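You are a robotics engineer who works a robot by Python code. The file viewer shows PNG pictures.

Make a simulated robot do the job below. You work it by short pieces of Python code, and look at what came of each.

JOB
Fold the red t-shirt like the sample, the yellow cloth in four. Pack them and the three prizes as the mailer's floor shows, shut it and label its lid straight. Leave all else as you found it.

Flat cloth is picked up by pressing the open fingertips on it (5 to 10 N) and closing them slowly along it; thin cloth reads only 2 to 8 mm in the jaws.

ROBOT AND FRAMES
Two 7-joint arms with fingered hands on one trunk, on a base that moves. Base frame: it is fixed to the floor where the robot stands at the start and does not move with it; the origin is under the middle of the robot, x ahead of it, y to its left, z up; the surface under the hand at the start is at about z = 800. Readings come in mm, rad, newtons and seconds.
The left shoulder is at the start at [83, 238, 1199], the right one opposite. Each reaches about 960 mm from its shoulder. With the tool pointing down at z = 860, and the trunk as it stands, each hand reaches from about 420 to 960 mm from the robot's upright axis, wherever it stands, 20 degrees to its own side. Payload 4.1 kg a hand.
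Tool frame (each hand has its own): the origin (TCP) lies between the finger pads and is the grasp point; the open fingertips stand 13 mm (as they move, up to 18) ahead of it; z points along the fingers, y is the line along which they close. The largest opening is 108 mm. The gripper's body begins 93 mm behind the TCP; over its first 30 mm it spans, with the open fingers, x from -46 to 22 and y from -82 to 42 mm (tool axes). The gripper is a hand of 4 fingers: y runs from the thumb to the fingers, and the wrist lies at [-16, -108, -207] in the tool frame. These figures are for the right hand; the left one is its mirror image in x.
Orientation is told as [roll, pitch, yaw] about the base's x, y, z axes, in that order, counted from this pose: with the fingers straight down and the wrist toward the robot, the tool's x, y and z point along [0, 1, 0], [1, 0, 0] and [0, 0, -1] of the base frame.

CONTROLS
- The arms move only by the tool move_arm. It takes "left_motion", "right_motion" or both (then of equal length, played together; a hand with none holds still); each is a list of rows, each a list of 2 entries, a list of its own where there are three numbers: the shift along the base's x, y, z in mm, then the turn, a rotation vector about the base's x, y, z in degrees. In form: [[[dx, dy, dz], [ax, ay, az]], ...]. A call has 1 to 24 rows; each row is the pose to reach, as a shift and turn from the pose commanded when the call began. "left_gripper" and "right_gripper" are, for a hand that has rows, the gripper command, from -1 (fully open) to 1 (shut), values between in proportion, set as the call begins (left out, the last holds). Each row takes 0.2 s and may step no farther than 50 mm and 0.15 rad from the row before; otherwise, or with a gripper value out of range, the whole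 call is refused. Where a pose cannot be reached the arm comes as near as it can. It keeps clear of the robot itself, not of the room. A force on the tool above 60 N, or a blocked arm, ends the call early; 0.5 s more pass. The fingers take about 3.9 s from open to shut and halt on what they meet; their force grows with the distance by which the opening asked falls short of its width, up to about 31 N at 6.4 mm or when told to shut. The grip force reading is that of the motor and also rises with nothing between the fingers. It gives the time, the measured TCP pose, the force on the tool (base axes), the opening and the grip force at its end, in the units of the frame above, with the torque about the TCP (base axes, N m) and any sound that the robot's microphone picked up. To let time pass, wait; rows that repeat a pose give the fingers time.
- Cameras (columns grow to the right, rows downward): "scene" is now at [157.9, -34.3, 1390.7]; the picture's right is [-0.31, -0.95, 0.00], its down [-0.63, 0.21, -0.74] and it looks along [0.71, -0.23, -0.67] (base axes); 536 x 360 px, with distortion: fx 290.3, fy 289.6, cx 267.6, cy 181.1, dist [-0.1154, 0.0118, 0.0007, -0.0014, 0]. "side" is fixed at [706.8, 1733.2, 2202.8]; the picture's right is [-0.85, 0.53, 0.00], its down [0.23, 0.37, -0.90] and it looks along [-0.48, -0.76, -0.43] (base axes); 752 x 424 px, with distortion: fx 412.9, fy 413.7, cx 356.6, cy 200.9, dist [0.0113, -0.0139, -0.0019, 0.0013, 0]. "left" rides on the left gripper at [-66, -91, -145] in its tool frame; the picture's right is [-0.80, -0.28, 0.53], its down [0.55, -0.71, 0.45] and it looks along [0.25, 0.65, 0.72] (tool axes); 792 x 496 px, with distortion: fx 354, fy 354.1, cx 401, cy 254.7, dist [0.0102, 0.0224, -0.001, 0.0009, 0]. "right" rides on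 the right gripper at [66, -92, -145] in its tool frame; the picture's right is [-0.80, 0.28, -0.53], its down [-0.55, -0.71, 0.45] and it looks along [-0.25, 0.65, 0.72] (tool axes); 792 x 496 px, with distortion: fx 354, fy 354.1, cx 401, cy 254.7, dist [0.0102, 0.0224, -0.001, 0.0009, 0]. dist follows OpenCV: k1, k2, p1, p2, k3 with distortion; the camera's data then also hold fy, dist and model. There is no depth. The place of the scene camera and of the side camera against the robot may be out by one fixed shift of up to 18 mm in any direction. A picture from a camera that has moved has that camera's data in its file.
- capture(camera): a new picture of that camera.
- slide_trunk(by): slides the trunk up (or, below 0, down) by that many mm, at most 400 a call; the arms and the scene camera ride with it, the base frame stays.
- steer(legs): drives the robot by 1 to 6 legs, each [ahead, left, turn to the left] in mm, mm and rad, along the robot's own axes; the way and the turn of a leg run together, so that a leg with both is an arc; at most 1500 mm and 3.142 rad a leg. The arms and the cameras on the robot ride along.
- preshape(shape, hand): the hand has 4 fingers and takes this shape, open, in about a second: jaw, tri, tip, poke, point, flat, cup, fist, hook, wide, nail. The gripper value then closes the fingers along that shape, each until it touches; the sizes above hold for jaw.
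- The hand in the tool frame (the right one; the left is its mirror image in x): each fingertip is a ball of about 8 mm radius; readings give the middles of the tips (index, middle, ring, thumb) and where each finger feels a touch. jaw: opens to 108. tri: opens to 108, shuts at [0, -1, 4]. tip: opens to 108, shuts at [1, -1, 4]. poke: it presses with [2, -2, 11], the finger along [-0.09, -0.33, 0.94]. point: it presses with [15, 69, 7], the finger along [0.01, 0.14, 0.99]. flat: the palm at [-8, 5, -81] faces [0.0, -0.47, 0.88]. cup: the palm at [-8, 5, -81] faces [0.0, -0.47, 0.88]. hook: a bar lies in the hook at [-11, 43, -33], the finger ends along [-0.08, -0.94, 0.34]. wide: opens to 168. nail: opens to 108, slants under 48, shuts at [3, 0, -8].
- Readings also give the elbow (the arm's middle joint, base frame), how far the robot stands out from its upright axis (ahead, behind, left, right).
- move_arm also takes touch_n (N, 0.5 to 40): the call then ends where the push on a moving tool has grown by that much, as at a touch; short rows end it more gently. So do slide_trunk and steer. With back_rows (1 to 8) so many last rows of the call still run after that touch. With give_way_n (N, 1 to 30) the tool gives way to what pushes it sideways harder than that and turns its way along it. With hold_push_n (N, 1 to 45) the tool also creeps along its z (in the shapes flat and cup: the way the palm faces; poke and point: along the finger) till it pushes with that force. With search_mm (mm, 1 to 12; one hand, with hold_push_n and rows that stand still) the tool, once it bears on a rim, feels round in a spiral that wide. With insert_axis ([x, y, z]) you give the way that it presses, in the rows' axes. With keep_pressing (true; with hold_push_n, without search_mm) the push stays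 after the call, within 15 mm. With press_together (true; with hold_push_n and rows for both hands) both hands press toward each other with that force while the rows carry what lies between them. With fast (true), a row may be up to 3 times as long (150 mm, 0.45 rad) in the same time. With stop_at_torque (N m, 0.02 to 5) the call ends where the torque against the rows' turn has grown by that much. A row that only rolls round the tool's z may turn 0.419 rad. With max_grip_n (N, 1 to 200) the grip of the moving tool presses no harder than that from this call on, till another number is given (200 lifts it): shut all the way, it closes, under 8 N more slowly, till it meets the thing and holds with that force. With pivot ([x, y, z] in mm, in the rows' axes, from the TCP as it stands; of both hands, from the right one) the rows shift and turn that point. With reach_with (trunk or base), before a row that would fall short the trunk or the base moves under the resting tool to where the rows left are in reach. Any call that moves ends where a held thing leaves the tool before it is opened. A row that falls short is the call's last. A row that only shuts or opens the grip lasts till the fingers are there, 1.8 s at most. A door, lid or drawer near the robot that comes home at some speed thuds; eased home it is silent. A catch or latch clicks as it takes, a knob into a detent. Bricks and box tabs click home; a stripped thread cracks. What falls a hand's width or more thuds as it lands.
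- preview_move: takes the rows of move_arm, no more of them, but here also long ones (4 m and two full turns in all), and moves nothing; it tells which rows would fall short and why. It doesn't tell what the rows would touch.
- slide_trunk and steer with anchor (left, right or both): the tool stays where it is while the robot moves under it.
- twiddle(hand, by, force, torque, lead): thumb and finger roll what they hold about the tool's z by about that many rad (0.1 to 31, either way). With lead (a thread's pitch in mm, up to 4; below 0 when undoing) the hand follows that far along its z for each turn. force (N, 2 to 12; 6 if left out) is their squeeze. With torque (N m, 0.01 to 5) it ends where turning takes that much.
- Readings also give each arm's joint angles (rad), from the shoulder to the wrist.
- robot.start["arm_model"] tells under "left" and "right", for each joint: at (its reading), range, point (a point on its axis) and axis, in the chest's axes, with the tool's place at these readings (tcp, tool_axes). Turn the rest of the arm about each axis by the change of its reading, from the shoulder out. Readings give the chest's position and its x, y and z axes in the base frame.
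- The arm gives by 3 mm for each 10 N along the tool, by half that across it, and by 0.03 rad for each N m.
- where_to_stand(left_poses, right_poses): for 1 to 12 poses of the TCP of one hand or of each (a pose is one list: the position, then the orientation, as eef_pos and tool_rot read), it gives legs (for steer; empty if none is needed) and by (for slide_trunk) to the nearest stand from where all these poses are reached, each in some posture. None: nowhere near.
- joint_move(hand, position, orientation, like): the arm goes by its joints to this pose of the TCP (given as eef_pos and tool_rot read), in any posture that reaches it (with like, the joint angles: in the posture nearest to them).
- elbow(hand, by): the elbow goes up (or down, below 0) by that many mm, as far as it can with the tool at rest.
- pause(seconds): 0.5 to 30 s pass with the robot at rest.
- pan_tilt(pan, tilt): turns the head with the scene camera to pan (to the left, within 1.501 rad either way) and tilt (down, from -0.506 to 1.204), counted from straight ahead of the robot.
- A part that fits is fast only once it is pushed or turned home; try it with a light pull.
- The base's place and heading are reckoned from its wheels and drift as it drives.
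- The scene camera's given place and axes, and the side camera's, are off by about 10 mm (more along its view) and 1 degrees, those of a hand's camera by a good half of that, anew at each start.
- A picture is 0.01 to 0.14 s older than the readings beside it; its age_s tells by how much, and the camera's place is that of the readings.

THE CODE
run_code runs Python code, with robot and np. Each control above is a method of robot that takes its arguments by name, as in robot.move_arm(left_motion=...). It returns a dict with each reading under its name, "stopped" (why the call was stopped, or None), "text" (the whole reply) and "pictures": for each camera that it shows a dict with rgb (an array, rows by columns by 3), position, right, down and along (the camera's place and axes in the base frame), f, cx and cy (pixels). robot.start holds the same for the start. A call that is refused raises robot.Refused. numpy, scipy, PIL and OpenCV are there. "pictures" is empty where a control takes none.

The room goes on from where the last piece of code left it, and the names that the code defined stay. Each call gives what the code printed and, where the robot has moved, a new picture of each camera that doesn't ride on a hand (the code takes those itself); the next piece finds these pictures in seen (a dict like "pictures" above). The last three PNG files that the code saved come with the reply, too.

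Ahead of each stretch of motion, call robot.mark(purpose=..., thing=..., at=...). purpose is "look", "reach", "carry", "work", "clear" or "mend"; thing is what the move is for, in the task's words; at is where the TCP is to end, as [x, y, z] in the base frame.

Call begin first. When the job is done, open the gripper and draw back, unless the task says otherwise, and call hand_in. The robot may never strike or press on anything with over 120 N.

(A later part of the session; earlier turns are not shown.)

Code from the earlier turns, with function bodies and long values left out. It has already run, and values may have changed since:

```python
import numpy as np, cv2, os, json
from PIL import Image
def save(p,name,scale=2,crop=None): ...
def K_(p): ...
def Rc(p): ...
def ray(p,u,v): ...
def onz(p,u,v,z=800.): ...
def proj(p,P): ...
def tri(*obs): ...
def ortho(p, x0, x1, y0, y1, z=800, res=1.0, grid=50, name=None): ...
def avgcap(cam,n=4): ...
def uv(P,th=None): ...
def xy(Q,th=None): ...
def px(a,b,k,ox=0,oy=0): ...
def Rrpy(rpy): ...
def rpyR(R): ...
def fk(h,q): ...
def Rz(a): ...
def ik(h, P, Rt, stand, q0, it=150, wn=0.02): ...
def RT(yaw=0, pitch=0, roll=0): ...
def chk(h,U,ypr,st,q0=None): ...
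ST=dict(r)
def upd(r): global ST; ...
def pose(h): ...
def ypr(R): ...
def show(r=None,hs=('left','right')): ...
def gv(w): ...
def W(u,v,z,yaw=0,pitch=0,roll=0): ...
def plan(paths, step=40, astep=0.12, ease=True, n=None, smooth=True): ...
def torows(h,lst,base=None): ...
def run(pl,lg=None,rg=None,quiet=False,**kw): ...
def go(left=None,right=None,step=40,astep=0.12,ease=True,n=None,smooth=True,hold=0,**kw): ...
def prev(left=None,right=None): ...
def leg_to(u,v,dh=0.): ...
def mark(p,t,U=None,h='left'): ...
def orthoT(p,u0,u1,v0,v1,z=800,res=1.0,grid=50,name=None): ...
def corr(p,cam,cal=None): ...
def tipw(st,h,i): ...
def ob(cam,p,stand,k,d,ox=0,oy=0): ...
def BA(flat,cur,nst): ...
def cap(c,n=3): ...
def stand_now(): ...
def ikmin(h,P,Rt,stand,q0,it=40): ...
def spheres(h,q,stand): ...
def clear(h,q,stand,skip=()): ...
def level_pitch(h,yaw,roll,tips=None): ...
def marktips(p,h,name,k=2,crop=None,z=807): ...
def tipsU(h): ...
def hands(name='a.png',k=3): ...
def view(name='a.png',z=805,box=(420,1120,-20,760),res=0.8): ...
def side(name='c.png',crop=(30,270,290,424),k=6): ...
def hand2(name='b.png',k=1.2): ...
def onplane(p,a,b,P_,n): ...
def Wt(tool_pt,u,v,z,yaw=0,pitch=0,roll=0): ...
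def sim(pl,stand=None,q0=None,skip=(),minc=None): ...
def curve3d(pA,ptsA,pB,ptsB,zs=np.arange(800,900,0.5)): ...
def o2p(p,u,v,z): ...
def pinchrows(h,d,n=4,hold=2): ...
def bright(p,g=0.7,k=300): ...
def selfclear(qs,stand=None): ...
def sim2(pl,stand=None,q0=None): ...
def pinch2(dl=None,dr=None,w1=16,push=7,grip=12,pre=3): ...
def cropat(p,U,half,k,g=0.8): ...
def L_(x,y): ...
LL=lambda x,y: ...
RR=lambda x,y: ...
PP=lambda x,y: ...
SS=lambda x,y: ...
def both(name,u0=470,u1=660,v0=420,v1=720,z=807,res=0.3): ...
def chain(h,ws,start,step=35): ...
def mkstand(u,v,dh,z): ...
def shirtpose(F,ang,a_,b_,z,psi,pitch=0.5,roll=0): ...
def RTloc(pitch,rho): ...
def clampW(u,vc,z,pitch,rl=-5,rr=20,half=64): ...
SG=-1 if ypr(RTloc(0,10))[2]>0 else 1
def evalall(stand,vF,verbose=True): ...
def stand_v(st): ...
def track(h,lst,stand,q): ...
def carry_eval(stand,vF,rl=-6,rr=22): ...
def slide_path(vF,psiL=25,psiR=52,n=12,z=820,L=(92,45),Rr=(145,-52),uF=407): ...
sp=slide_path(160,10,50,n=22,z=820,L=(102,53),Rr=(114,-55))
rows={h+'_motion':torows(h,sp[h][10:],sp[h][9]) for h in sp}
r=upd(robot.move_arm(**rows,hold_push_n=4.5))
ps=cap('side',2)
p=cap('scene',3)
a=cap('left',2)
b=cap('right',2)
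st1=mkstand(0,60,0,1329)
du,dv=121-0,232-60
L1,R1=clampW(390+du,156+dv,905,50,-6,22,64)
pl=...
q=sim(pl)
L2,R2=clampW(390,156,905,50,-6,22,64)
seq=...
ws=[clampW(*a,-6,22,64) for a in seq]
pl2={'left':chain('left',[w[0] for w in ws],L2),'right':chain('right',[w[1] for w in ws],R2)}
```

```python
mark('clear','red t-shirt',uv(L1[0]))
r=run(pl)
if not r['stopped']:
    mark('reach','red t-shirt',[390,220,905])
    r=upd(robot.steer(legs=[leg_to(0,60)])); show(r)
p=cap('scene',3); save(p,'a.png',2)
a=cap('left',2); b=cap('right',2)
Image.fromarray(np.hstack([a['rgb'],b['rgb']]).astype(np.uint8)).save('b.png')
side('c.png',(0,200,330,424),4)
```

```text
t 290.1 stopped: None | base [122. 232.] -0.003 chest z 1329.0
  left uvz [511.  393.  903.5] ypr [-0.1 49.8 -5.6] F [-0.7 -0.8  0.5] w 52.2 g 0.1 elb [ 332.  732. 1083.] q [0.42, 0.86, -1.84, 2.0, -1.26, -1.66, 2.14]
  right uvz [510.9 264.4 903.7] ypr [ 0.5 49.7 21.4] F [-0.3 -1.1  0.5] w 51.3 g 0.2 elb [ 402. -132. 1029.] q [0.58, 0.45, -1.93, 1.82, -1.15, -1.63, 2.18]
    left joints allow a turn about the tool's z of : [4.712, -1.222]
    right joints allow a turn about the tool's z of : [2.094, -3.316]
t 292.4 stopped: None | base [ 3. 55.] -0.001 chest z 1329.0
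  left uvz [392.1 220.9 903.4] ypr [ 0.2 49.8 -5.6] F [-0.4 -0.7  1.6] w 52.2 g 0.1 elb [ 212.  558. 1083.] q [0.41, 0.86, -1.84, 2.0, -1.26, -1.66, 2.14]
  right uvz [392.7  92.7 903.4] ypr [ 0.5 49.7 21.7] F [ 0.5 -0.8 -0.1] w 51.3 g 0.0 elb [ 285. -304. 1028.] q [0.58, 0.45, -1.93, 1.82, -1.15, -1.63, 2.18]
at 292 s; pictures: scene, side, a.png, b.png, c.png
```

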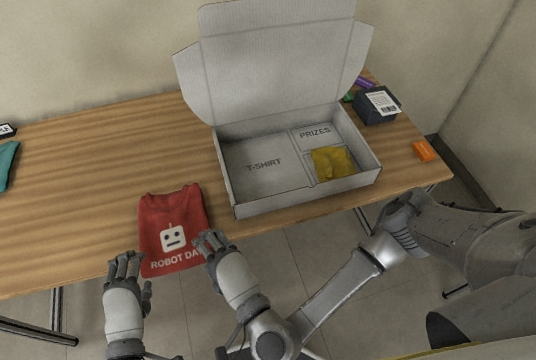

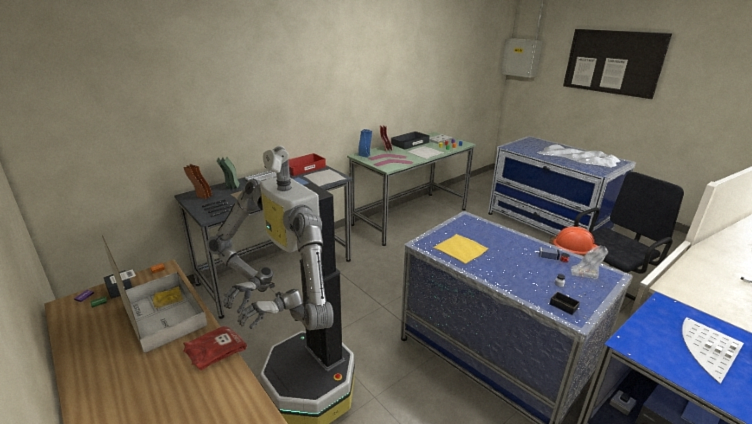

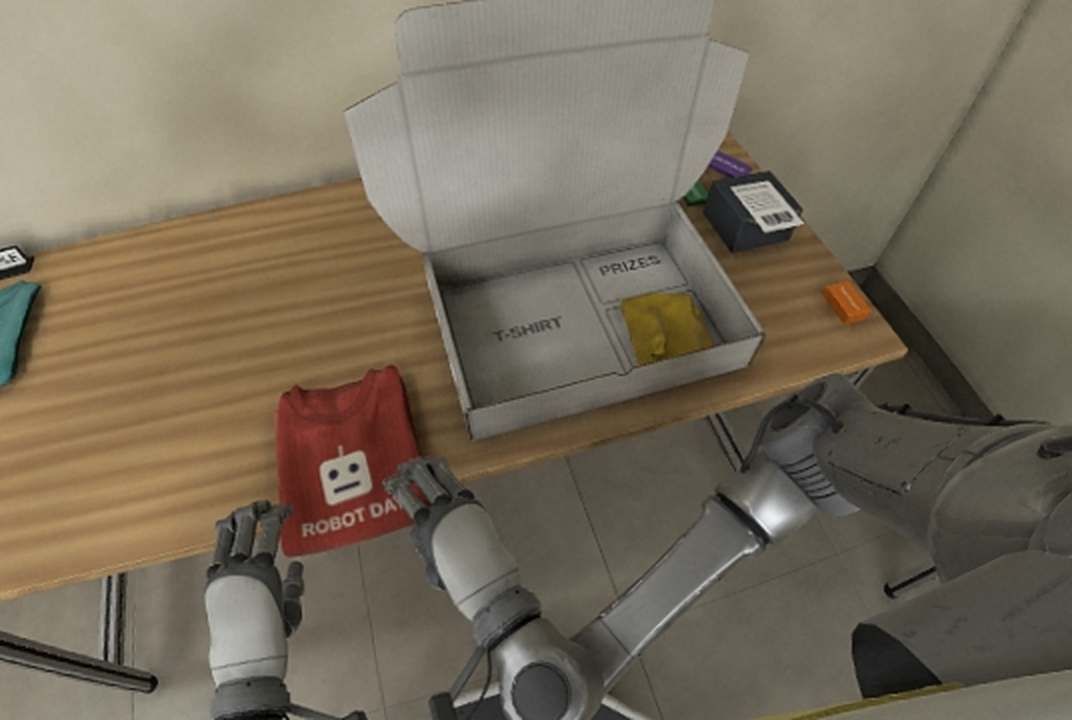

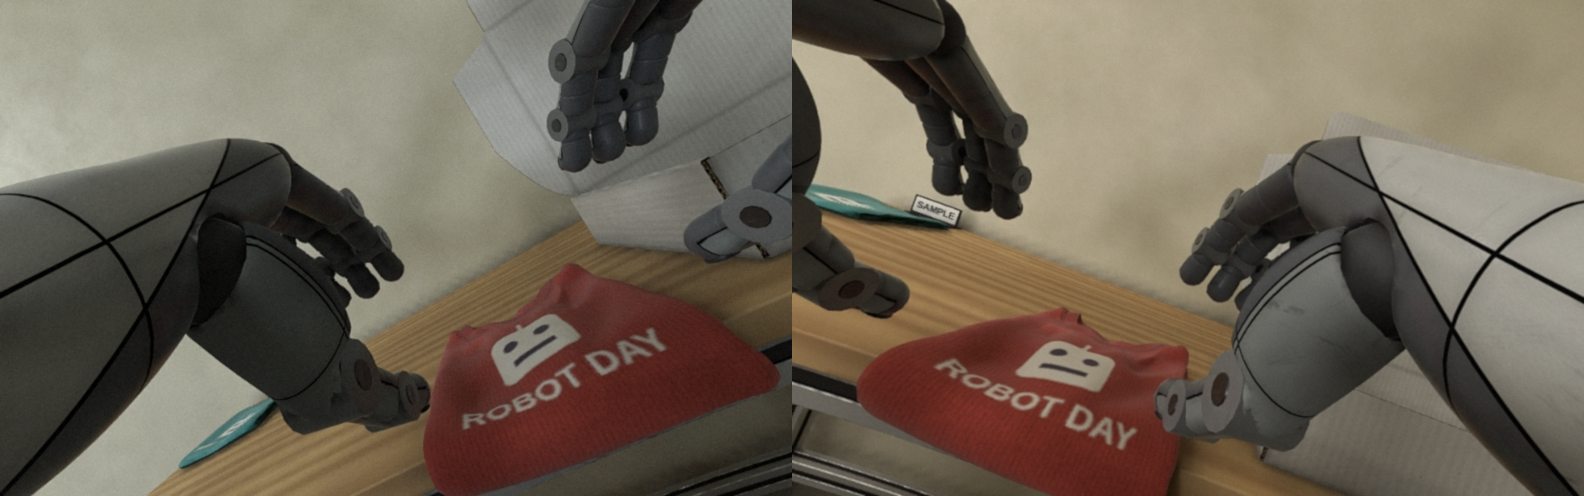

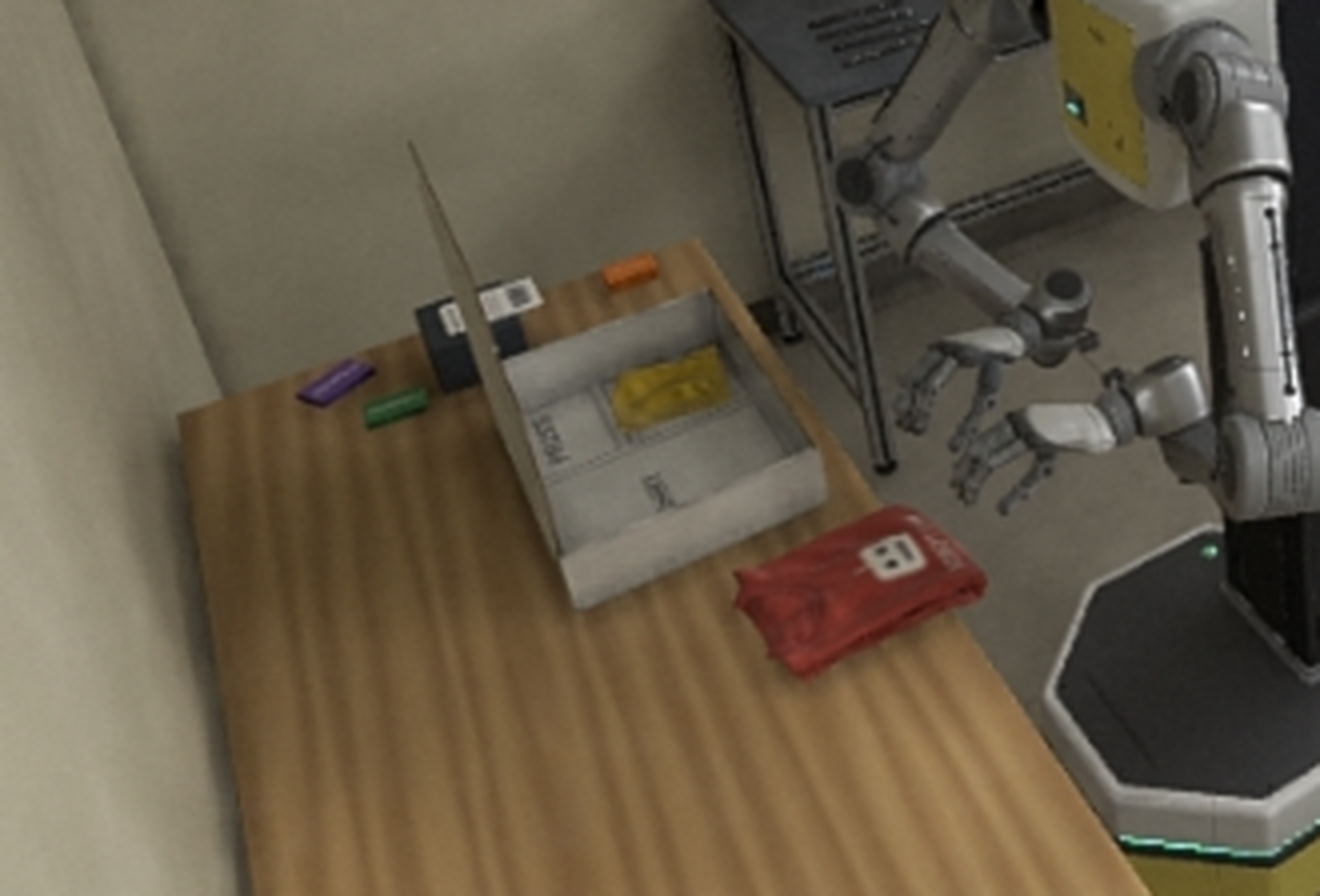

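```python
P40=p; A40=a; B40=b
save(bright(a,1.0,290) if False else a,'a.png',3,(400,230,792,496))
save(b,'b.png',3,(0,230,480,496))
orthoT(P40,380,860,-450,300,805,0.6,50,'c.png')
```

```text
at 292 s; pictures: a.png, b.png, c.png
```

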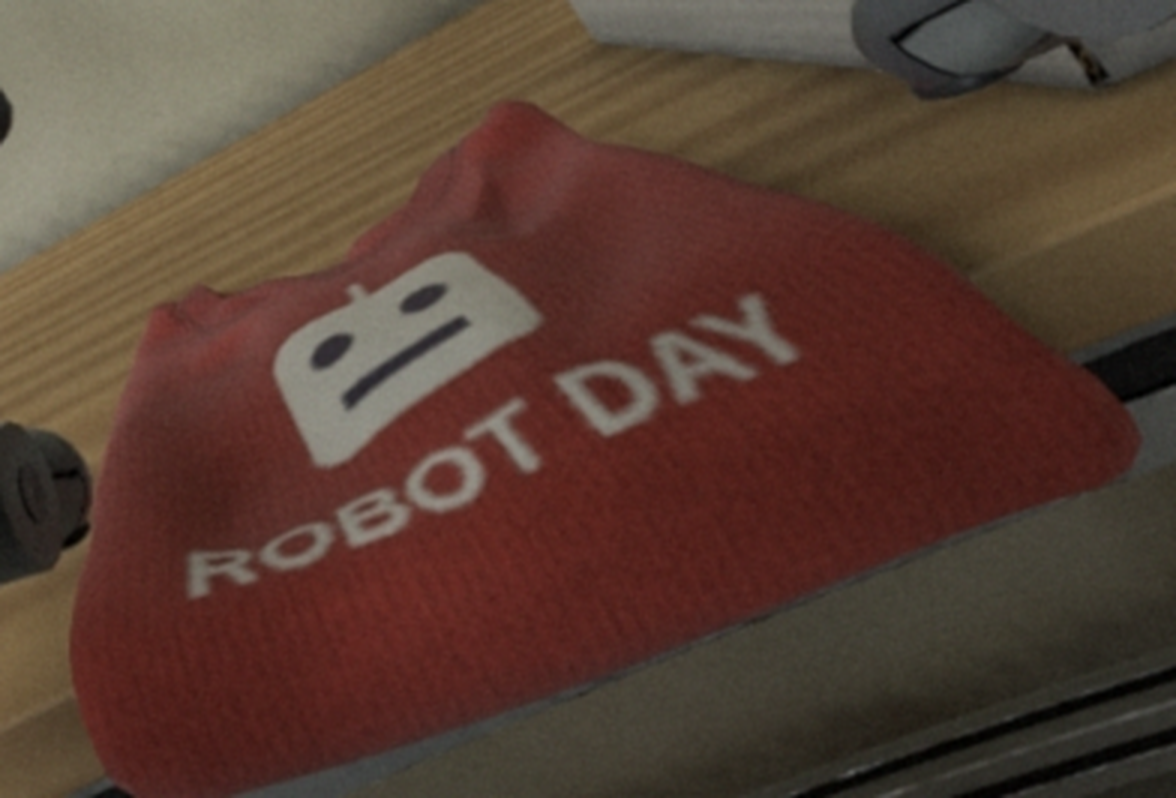

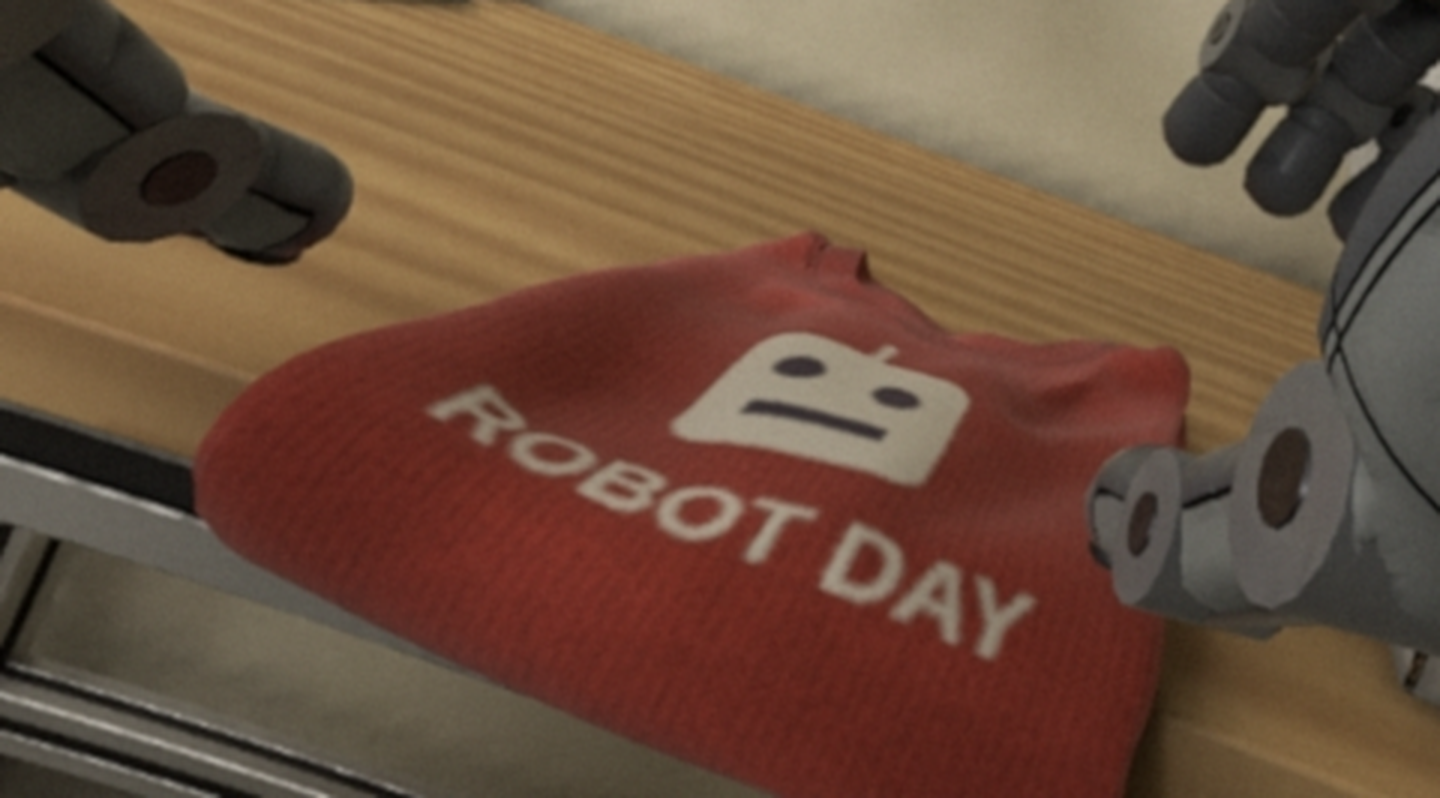

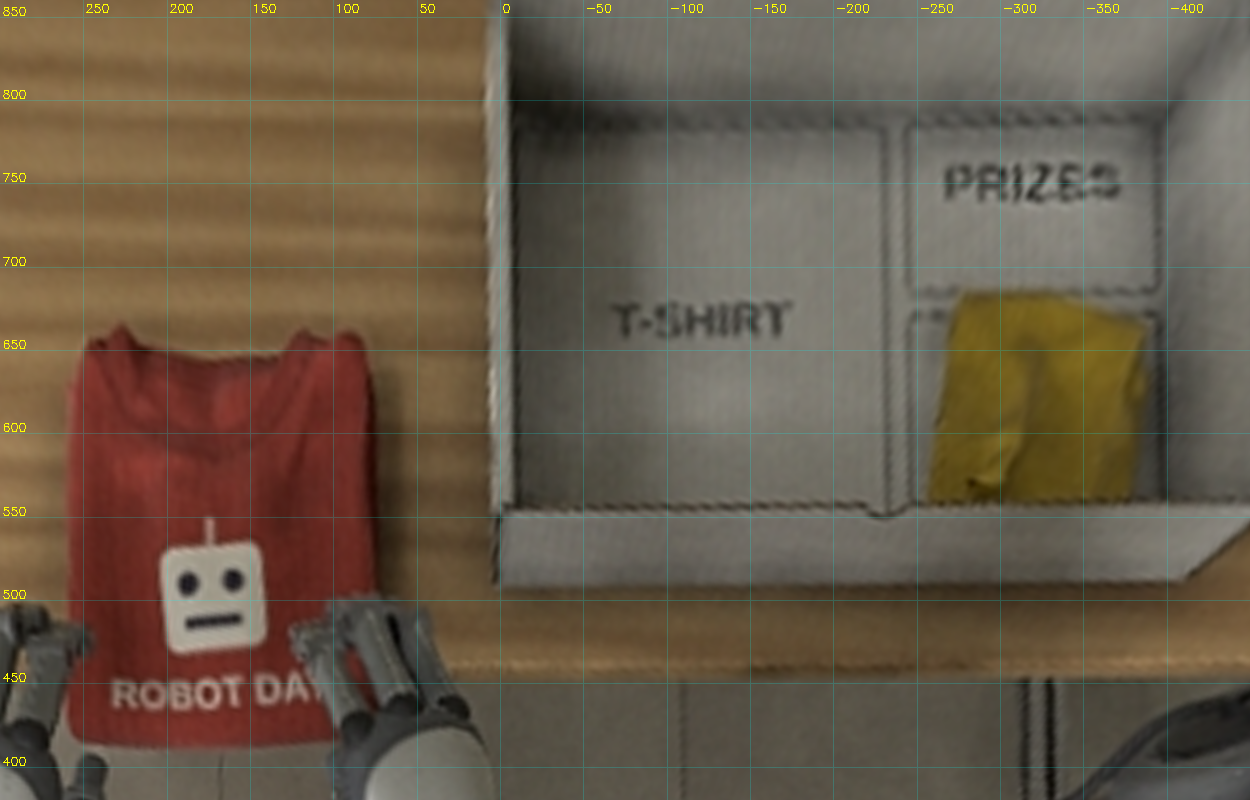

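```python
def T(pa,pb):
    X,e=tri((A40,*px(*pa,3,400,230)),(B40,*px(*pb,3,0,230))); print(uv(X),e)
T((332,352),(800,367)); T((423,298),(897,398)); T((190,595),(433,414)); T((795,358),(990,657)); T((325,465),(673,432)); T((541,321),(922,485))
# silhouettes
for z in (805,815,825):
    print(z,[uv(onz(A40,*px(*q_,3,400,230),z)).round().tolist() for q_ in [(1140,440),(1110,480),(800,600),(500,712),(240,795),(72,650)]])
    print(z,[uv(onz(B40,*px(*q_,3,0,230),z)).round().tolist() for q_ in [(197,480),(220,540),(450,660),(720,790),(1128,790),(1165,620)]])
print('edge',[uv(onz(B40,*px(*q_,3,0,230),802)).round().tolist() for q_ in [(0,295),(250,372),(1170,715),(1430,795)]],[uv(onz(A40,*px(*q_,3,400,230),802)).round().tolist() for q_ in [(985,285),(1170,195)]])
print(uv(A40['position']),uv(B40['position']))
print('box corner',uv(onz(A40,*px(1095,85,3,400,230),802)),uv(onz(B40,*px(1410,695,3,0,230),802)))
```

```text
[488.4 180.1 830.7] [1.3, 1.3]
[490.  154.2 831.8] [1.0, 1.0]
[426.2 226.  821.8] [0.9, 0.9]
[430.2 106.2 813.6] [1.2, 1.2]
[457.5 192.7 819.5] [0.9, 0.9]
[464.2 136.2 824.9] [1.1, 1.1]
805 [[391.0, 86.0, 805.0], [386.0, 94.0, 805.0], [385.0, 135.0, 805.0], [386.0, 181.0, 805.0], [391.0, 226.0, 805.0], [458.0, 267.0, 805.0]]
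805 [[413.0, 253.0, 805.0], [401.0, 236.0, 805.0], [393.0, 188.0, 805.0], [388.0, 137.0, 805.0], [424.0, 73.0, 805.0], [490.0, 71.0, 805.0]]
815 [[377.0, 93.0, 815.0], [372.0, 100.0, 815.0], [371.0, 138.0, 815.0], [372.0, 180.0, 815.0], [377.0, 221.0, 815.0], [438.0, 259.0, 815.0]]
815 [[398.0, 241.0, 815.0], [387.0, 225.0, 815.0], [380.0, 181.0, 815.0], [375.0, 134.0, 815.0], [408.0, 75.0, 815.0], [469.0, 73.0, 815.0]]
825 [[362.0, 99.0, 825.0], [358.0, 106.0, 825.0], [357.0, 141.0, 825.0], [358.0, 179.0, 825.0], [363.0, 216.0, 825.0], [418.0, 250.0, 825.0]]
825 [[383.0, 229.0, 825.0], [373.0, 215.0, 825.0], [367.0, 174.0, 825.0], [363.0, 131.0, 825.0], [393.0, 76.0, 825.0], [449.0, 75.0, 825.0]]
edge [[452.0, 339.0, 802.0], [455.0, 285.0, 802.0], [457.0, 66.0, 802.0], [466.0, 4.0, 802.0]] [[447.0, 67.0, 802.0], [451.0, 33.0, 802.0]]
[216.8 166.5 925.8] [219.4  96.2 937.2]
box corner [506.3   1.2 802. ] [506.4   2.1 802. ]
at 292 s; pictures: none, as the robot has not moved
```

```python
print([ (j['range']) for j in robot.start['arm_model']['right']['joints']] if 'joints' in robot.start['arm_model']['right'] else robot.start['arm_model']['right'])
for pt in (60,70,78):
    ws=[clampW(*a,-6,22,62) for a in [(365,166,830,pt),(400,166,805,pt),(436,166,808,pt)]]
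    pl=plan({'left':[w[0] for w in ws],'right':[w[1] for w in ws]})
    print(pt); sim(pl); sim2(pl)
print(ST['left_fingertips'],ST['right_fingertips']); print(ST['stands out'])
```

```text
{'at': [0.33074, 0.56147, -0.12811, 2.22233, 0.44192, -1.76976, 0.50649], 'range': [[-1.15192, 2.96706], [-0.40143, 2.56563], [-2.56563, 2.56563], [0.03491, 2.51327], [-2.86234, 2.86234], [-2.00713, 2.00713], [-3.00197, 3.00197]], 'point': [[65.9, -165.3, 0.6], [73.0, -238.6, 1.7], [109.3, -298.0, -89.6], [224.1, -430.1, -295.0], [309.5, -388.9, -238.8], [460.7, -339.1, -67.7], [494.1, -339.2, -111.4]], 'axis': [[-0.001, -0.9553, 0.2958], [-0.9447, -0.0961, -0.3135], [0.3165, -0.5171, -0.7953], [0.0357, -0.8313, 0.5547], [0.5618, 0.4757, 0.6768], [0.3857, -0.8744, 0.2945], [0.6064, -0.0003, -0.7952]], 'slides': [False, False, False, False, False, False, False], 'tcp': [570.2, -323.0, -274.0], 'tool_axes': [[0.0001, 1.0, -0.0004], [1.0, -0.0001, 0.0057], [0.0057, -0.0004, -1.0]]}
60
left rows 5 maxerr 0 q [0.31, 0.71, -1.67, 1.46, -1.44, -1.55, 2.46] elb [ 188.  515. 1035.] {'table': (59, 'hand', 4)}
right rows 5 maxerr 0 q [0.45, 0.32, -1.81, 1.26, -1.38, -1.5, 2.49] elb [ 245. -263.  993.] {'table': (50, 'hand', 4)}
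self (19, 'cam', 'cam', 1)
70
left rows 6 maxerr 0 q [0.27, 0.64, -1.61, 1.29, -1.59, -1.64, 2.54] elb [ 177.  493. 1016.] {'table': (59, 'hand', 5)}
right rows 6 maxerr 0 q [0.43, 0.26, -1.79, 1.08, -1.53, -1.58, 2.55] elb [ 235. -242.  984.] {'table': (50, 'hand', 5)}
self (19, 'cam', 'cam', 2)
78
left rows 8 maxerr 0 q [0.23, 0.57, -1.53, 1.13, -1.72, -1.71, 2.61] elb [ 167.  472. 1001.] {'table': (59, 'hand', 7)}
right rows 8 maxerr 0 q [0.4, 0.2, -1.74, 0.92, -1.67, -1.64, 2.61] elb [ 223. -222.  976.] {'table': (50, 'hand', 7)}
self (19, 'cam', 'cam', 3)
[[-8.0, 33.0, 4.0], [9.6, 34.0, 3.4], [28.1, 33.5, 0.0], [3.0, -34.3, 3.5]] [[8.1, 31.7, 3.9], [-9.9, 33.3, 4.0], [-26.7, 34.3, -0.3], [-3.2, -33.6, 3.1]]
[430.0, 290.0, 580.0, 440.0]
at 292 s; pictures: none, as the robot has not moved
```

```python
VC=166
ws=[clampW(*a,-6,22,62) for a in [(372,VC,858,68),(376,VC,818,82),(437,VC,816,82)]]
pl=plan({'left':[w[0] for w in ws],'right':[w[1] for w in ws]},step=30)
sim(pl,minc=20); sim2(pl)
for P_,R_ in pl['right']: print(uv(P_+R_@np.array([-4,-43,3])).round(),end=' ')
mark('reach','red t-shirt',uv(ws[-1][0][0]))
r=run(pl,lg=gv(72),rg=gv(72))
print(tipsU('left'),tipsU('right'))
a=cap('left',2); b=cap('right',2)
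Image.fromarray(np.hstack([a['rgb'],b['rgb']]).astype(np.uint8)).save('b.png')
side('c.png',(150,270,310,400),7)
```

```text
left rows 8 maxerr 0 q [0.23, 0.55, -1.51, 1.09, -1.76, -1.75, 2.63] elb [168. 465. 998.] {}
right rows 8 maxerr 0 q [0.4, 0.19, -1.73, 0.87, -1.71, -1.68, 2.62] elb [ 225. -216.  976.] {'table': (53, 'hand', 7)}
self (19, 'cam', 'cam', 2)
[363.  94. 857.] [359.  98. 843.] [358. 101. 825.] [364. 101. 799.] [372. 101. 776.] [386. 101. 774.] [411. 101. 773.] [435. 101. 773.] t 294.4 stopped: None | base [ 3. 55.] -0.001 chest z 1328.7
  left uvz [437.5 227.8 816.2] ypr [ 0.5 82.1 -6.7] F [-1.6  0.9  1.4] w 72.8 g 0.0 elb [157. 467. 995.] q [0.2, 0.55, -1.44, 1.1, -1.82, -1.72, 2.63]
  right uvz [436.4 104.1 816.2] ypr [ 0.2 81.8 22. ] F [ 0.2  0.2 -0.5] w 71.2 g 0.0 elb [ 224. -219.  976.] q [0.4, 0.2, -1.72, 0.89, -1.72, -1.68, 2.61]
    left joints allow a turn about the tool's z of : [2.094, -0.524]
    right joints allow a turn about the tool's z of : [0.524, -4.363]
[[446.4, 219.8, 859.7], [449.1, 237.7, 859.4], [446.8, 255.1, 859.6], [434.8, 231.9, 771.6]] [[443.6, 113.1, 858.6], [449.8, 96.8, 858.2], [453.1, 78.6, 858.4], [435.0, 101.2, 771.4]]
at 295 s; pictures: scene, side, b.png, c.png
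```

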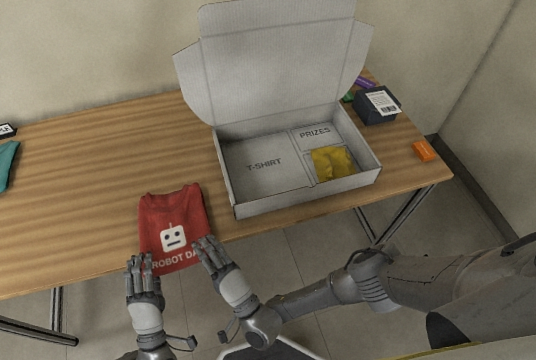

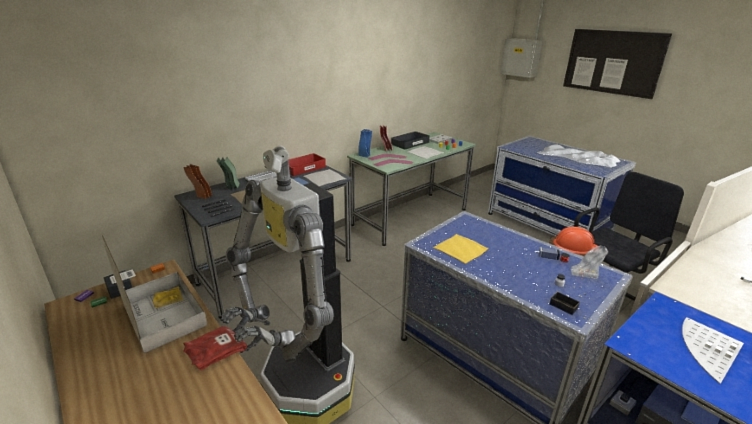

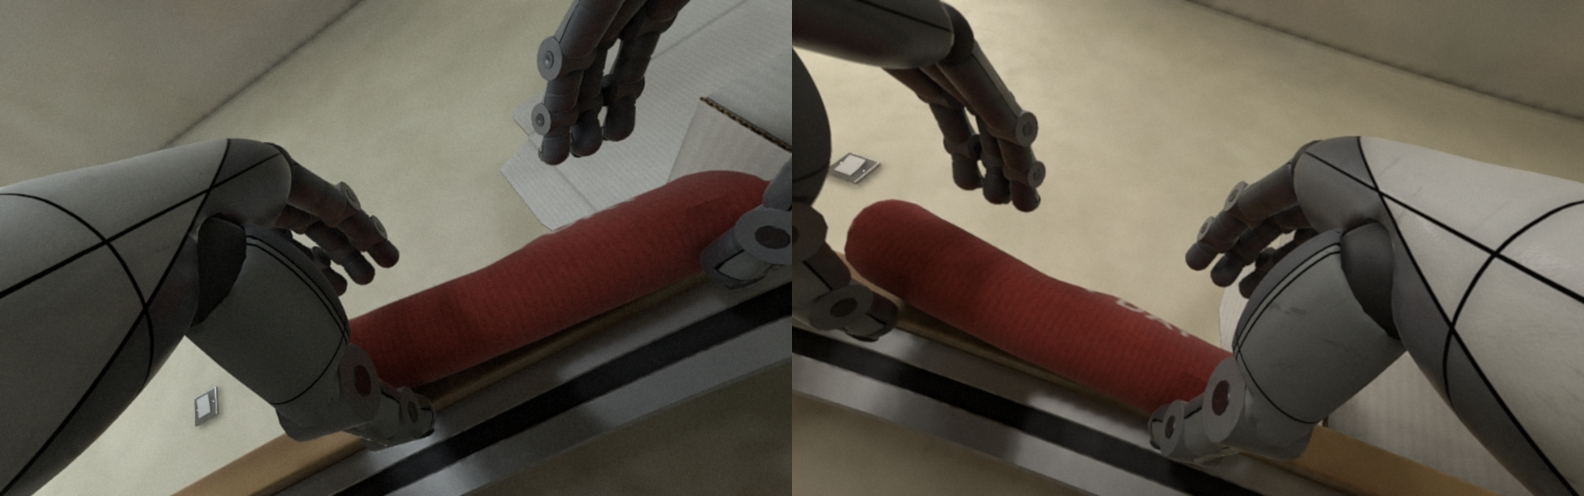

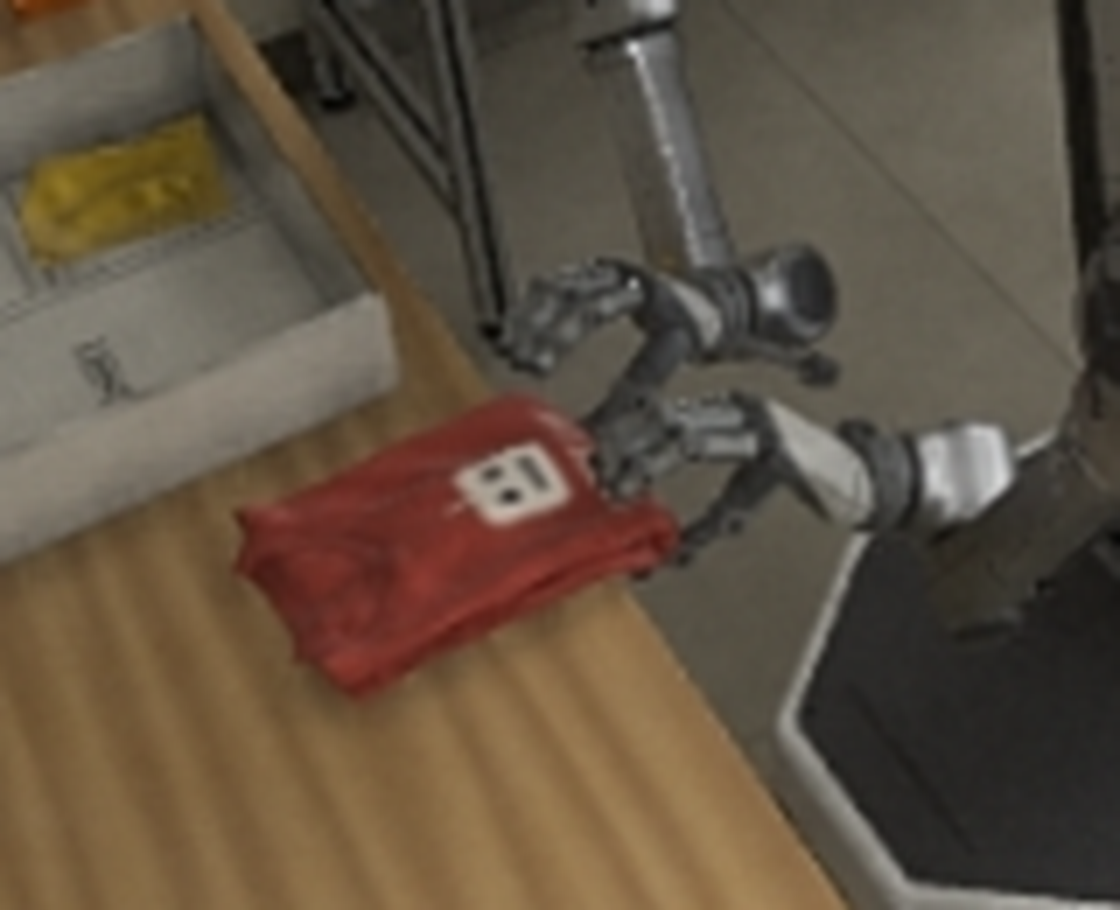

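```python
mark('work','red t-shirt',[437,228,822])
rows=[[[0,0,min(6,1.0*(i+1))],[0,0,0]] for i in range(12)]
r=upd(robot.move_arm(left_motion=rows,right_motion=rows,left_gripper=1,right_gripper=1,max_grip_n=12)); show(r)
print(r['left_fingertips'],r['right_fingertips'])
a=cap('left',2); b=cap('right',2)
Image.fromarray(np.hstack([a['rgb'],b['rgb']]).astype(np.uint8)).save('b.png')
side('c.png',(150,270,310,400),7)
```

```text
t 297.5 stopped: None | base [ 3. 55.] -0.001 chest z 1328.7
  left uvz [436.8 228.4 822. ] ypr [ 0.3 82.  -6.5] F [-1.   1.8  0.6] w 0.0 g 10.3 elb [158. 472. 998.] q [0.2, 0.57, -1.45, 1.13, -1.82, -1.71, 2.61]
  right uvz [436.8 103.8 821.7] ypr [ 0.5 81.8 21.7] F [0.8 0.4 0.1] w 3.2 g 0.1 elb [ 227. -224.  977.] q [0.4, 0.21, -1.72, 0.92, -1.72, -1.67, 2.59]
    left_mean force : [-1.22, 1.91, 0.55]
    right_mean force : [0.97, 0.54, -0.07]
    left joints allow a turn about the tool's z of : [2.094, -0.524]
    right joints allow a turn about the tool's z of : [0.524, -4.363]
[[-9.7, 5.3, 4.9], [9.8, 4.3, 5.7], [27.4, 1.4, -0.4], [1.2, -17.5, 4.8]] [[9.2, 6.3, 5.0], [-9.8, 8.9, 3.9], [-26.7, 0.7, 0.3], [0.3, -16.7, 3.6]]
at 298 s; pictures: scene, side, b.png, c.png
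```

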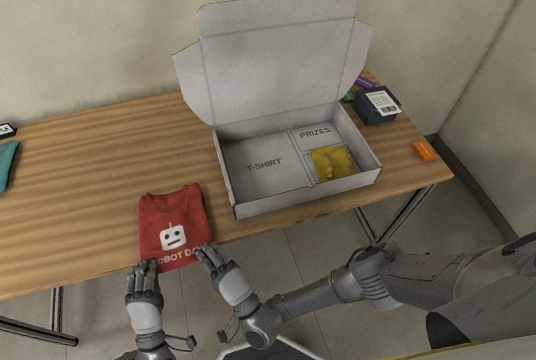

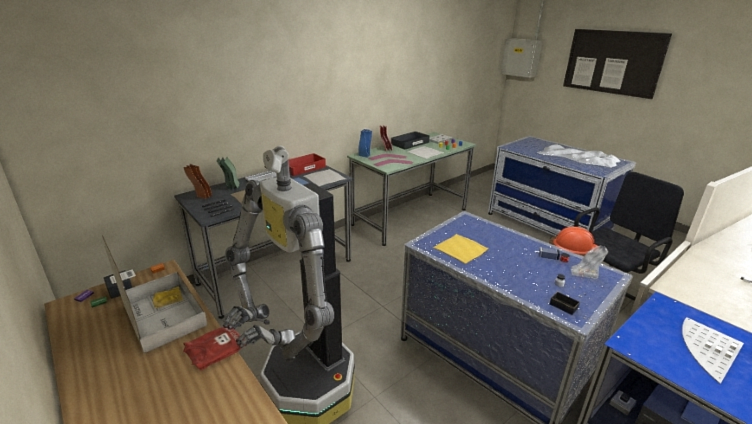

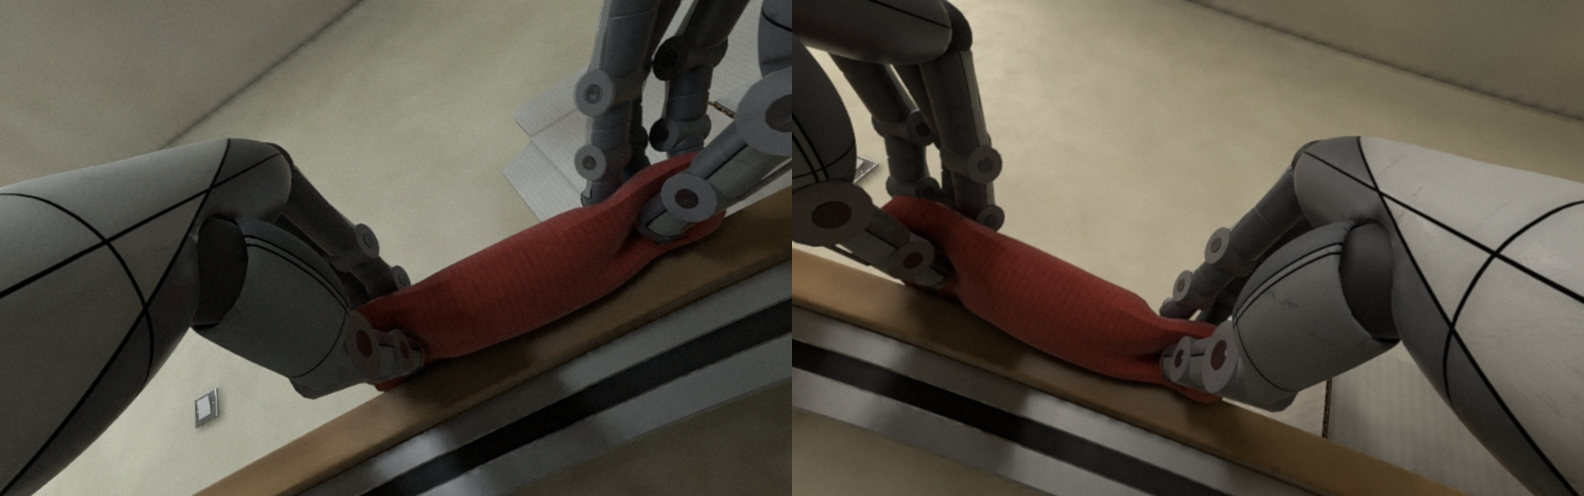

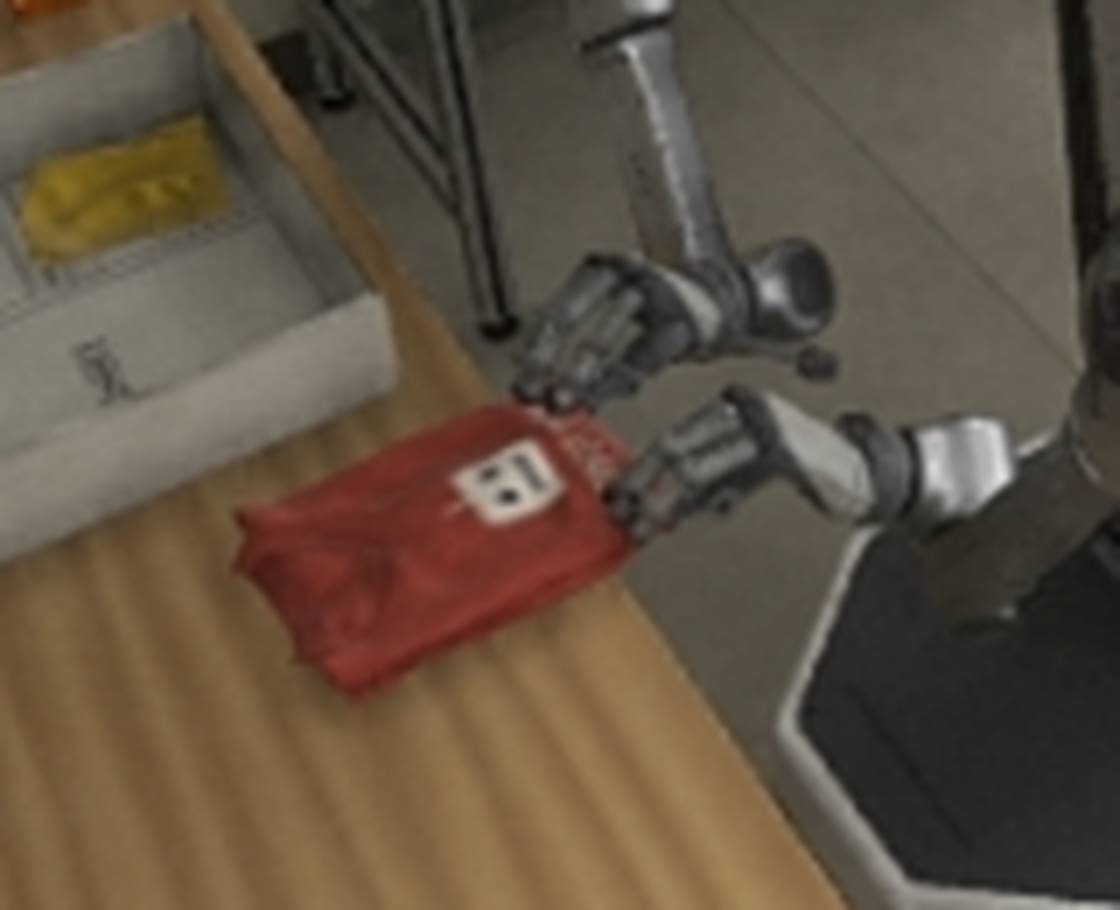

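```python
r=robot.capture(camera='scene'); print({k:v for k,v in r.items() if 'grip' in k or 'grasp' in k or 'finger' in k or 'touch' in k}); print(r['text'][:1500])
```

```text
{}
taken
at 298 s; pictures: none, as the robot has not moved
```

```python
ws=[clampW(*a,-6,22,62) for a in [(447,VC,875,72),(485,VC,960,56)]]
pl=plan({'left':[w[0] for w in ws],'right':[w[1] for w in ws]},step=22,astep=0.08)
sim(pl,minc=20); sim2(pl)
mark('carry','red t-shirt',[566,-55,845])
r=run(pl)
print(r['left_fingertips'],r['right_fingertips'])
a=cap('left',2); b=cap('right',2)
Image.fromarray(np.hstack([a['rgb'],b['rgb']]).astype(np.uint8)).save('b.png')
side('c.png',(150,250,310,400),6)
```

```text
left rows 8 maxerr 0 q [0.22, 0.89, -1.3, 1.99, -1.32, -1.24, 2.06] elb [ 161.  571. 1076.] {}
right rows 8 maxerr 0 q [0.44, 0.47, -1.49, 1.79, -1.27, -1.24, 2.05] elb [ 250. -318. 1013.] {}
self (19, 'cam', 'cam', 2)
t 300.3 stopped: None | base [ 3. 55.] -0.001 chest z 1328.8
  left uvz [485.2 228.1 960.2] ypr [-0.5 55.9 -5.6] F [-0.6 -0.8 -0.8] w 0.0 g 11.7 elb [ 174.  573. 1082.] q [0.27, 0.91, -1.36, 2.0, -1.3, -1.29, 2.06]
  right uvz [485.4 104.7 960.6] ypr [ 0.2 56.3 21.7] F [-0.3  1.2 -1. ] w 0.0 g 12.2 elb [ 273. -317. 1025.] q [0.52, 0.48, -1.57, 1.8, -1.23, -1.33, 2.07]
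    left joints allow a turn about the tool's z of : [4.887, -1.047]
    right joints allow a turn about the tool's z of : [1.745, -3.316]
[[-9.5, 3.7, 5.7], [7.9, 4.5, 6.1], [28.2, 0.8, 0.6], [-0.1, -14.2, 4.9]] [[10.0, 2.7, 4.7], [-10.1, 5.4, 5.1], [-26.7, 0.7, 0.3], [-0.3, -16.4, 4.0]]
at 301 s; pictures: scene, side, b.png, c.png
```

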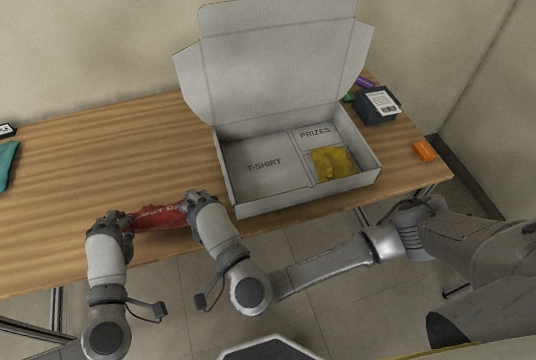

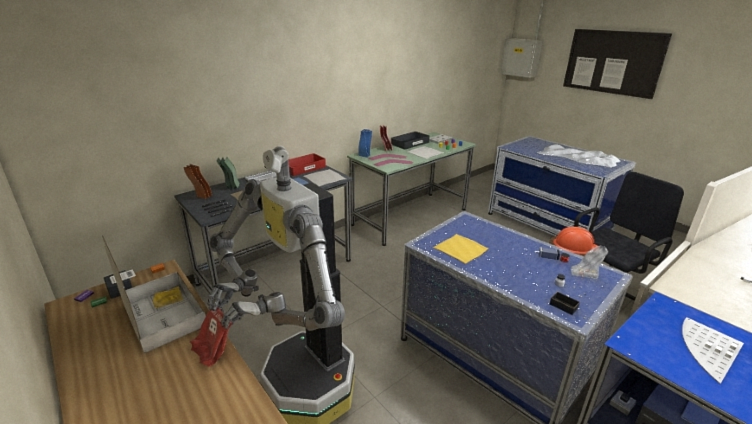

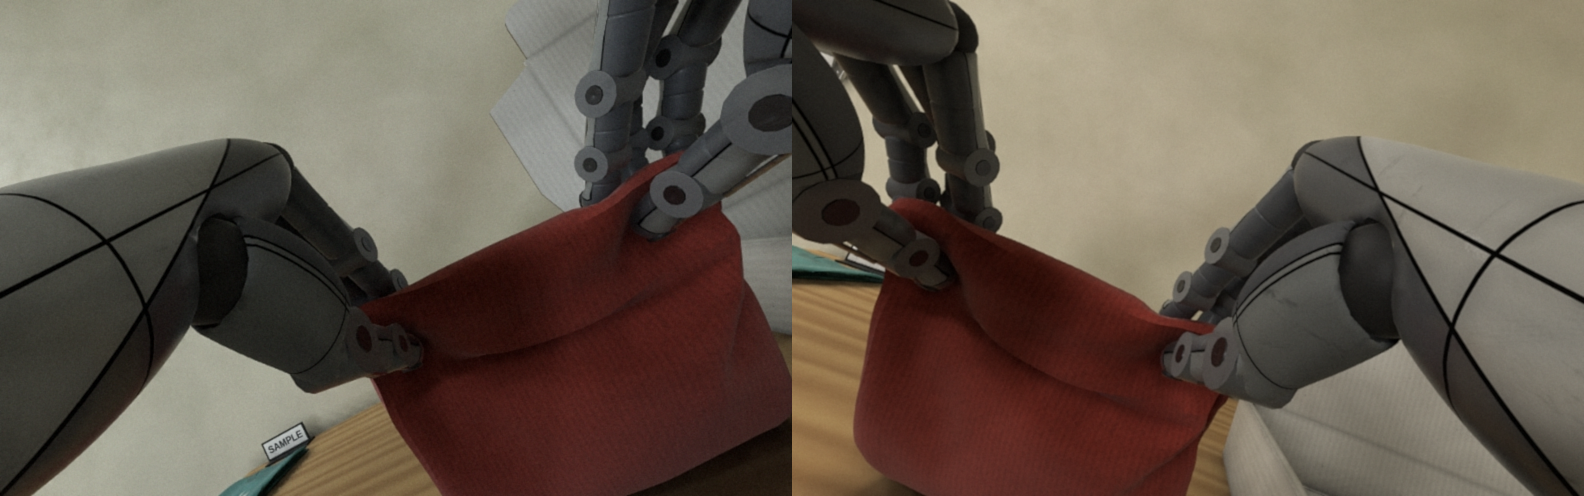

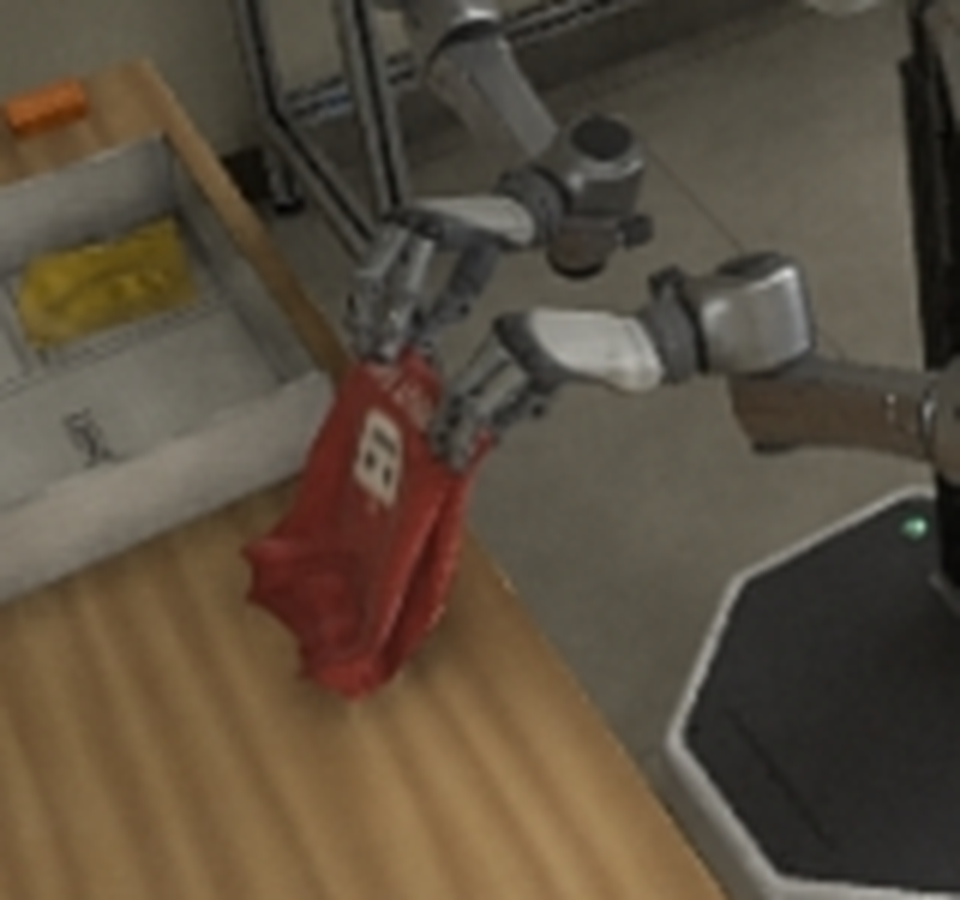

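```python
ws=[clampW(*a,-6,22,62) for a in [(545,VC-2,1055,47),(580,VC-45,1122,43),(650,-20,1130,43),(715,-120,1105,45)]]
pl=plan({'left':[w[0] for w in ws],'right':[w[1] for w in ws]},step=26,astep=0.08)
sim(pl,minc=15); sim2(pl)
r=run(pl)
a=cap('left',2); b=cap('right',2)
Image.fromarray(np.hstack([a['rgb'],b['rgb']]).astype(np.uint8)).save('b.png')
S41=side('c.png',(80,210,260,370),6)
p=cap('scene',2); save(p,'a.png',2)
```

```text
left rows 22 maxerr 0 q [0.93, 0.22, -1.2, 1.55, -0.48, -1.32, 1.57] elb [ 403.  297. 1114.] {}
right rows 22 maxerr 0 q [0.48, 1.01, -0.8, 1.81, -0.56, -0.44, 1.94] elb [ 245. -482. 1153.] {}
self (19, 'cam', 'cam', 0)
t 306.2 stopped: None | base [ 3. 55.] -0.001 chest z 1328.9
  left uvz [ 714.9  -58.1 1105.3] ypr [ 0.2 45.3 -5.9] F [ 1.4  0.5 -0.9] w 0.0 g 11.7 elb [ 415.  305. 1131.] q [0.99, 0.25, -1.26, 1.58, -0.44, -1.37, 1.63]
  right uvz [ 714.8 -182.4 1105.7] ypr [-0.1 44.9 22.1] F [ 1.1 -1.6 -0.8] w 0.0 g 12.1 elb [ 253. -495. 1184.] q [0.55, 1.09, -0.91, 1.82, -0.65, -0.48, 2.11]
    left joints allow a turn about the tool's z of : [3.142, -0.873]
    right joints allow a turn about the tool's z of : [2.269, -5.236]
at 307 s; pictures: scene, side, b.png, c.png, a.png
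```

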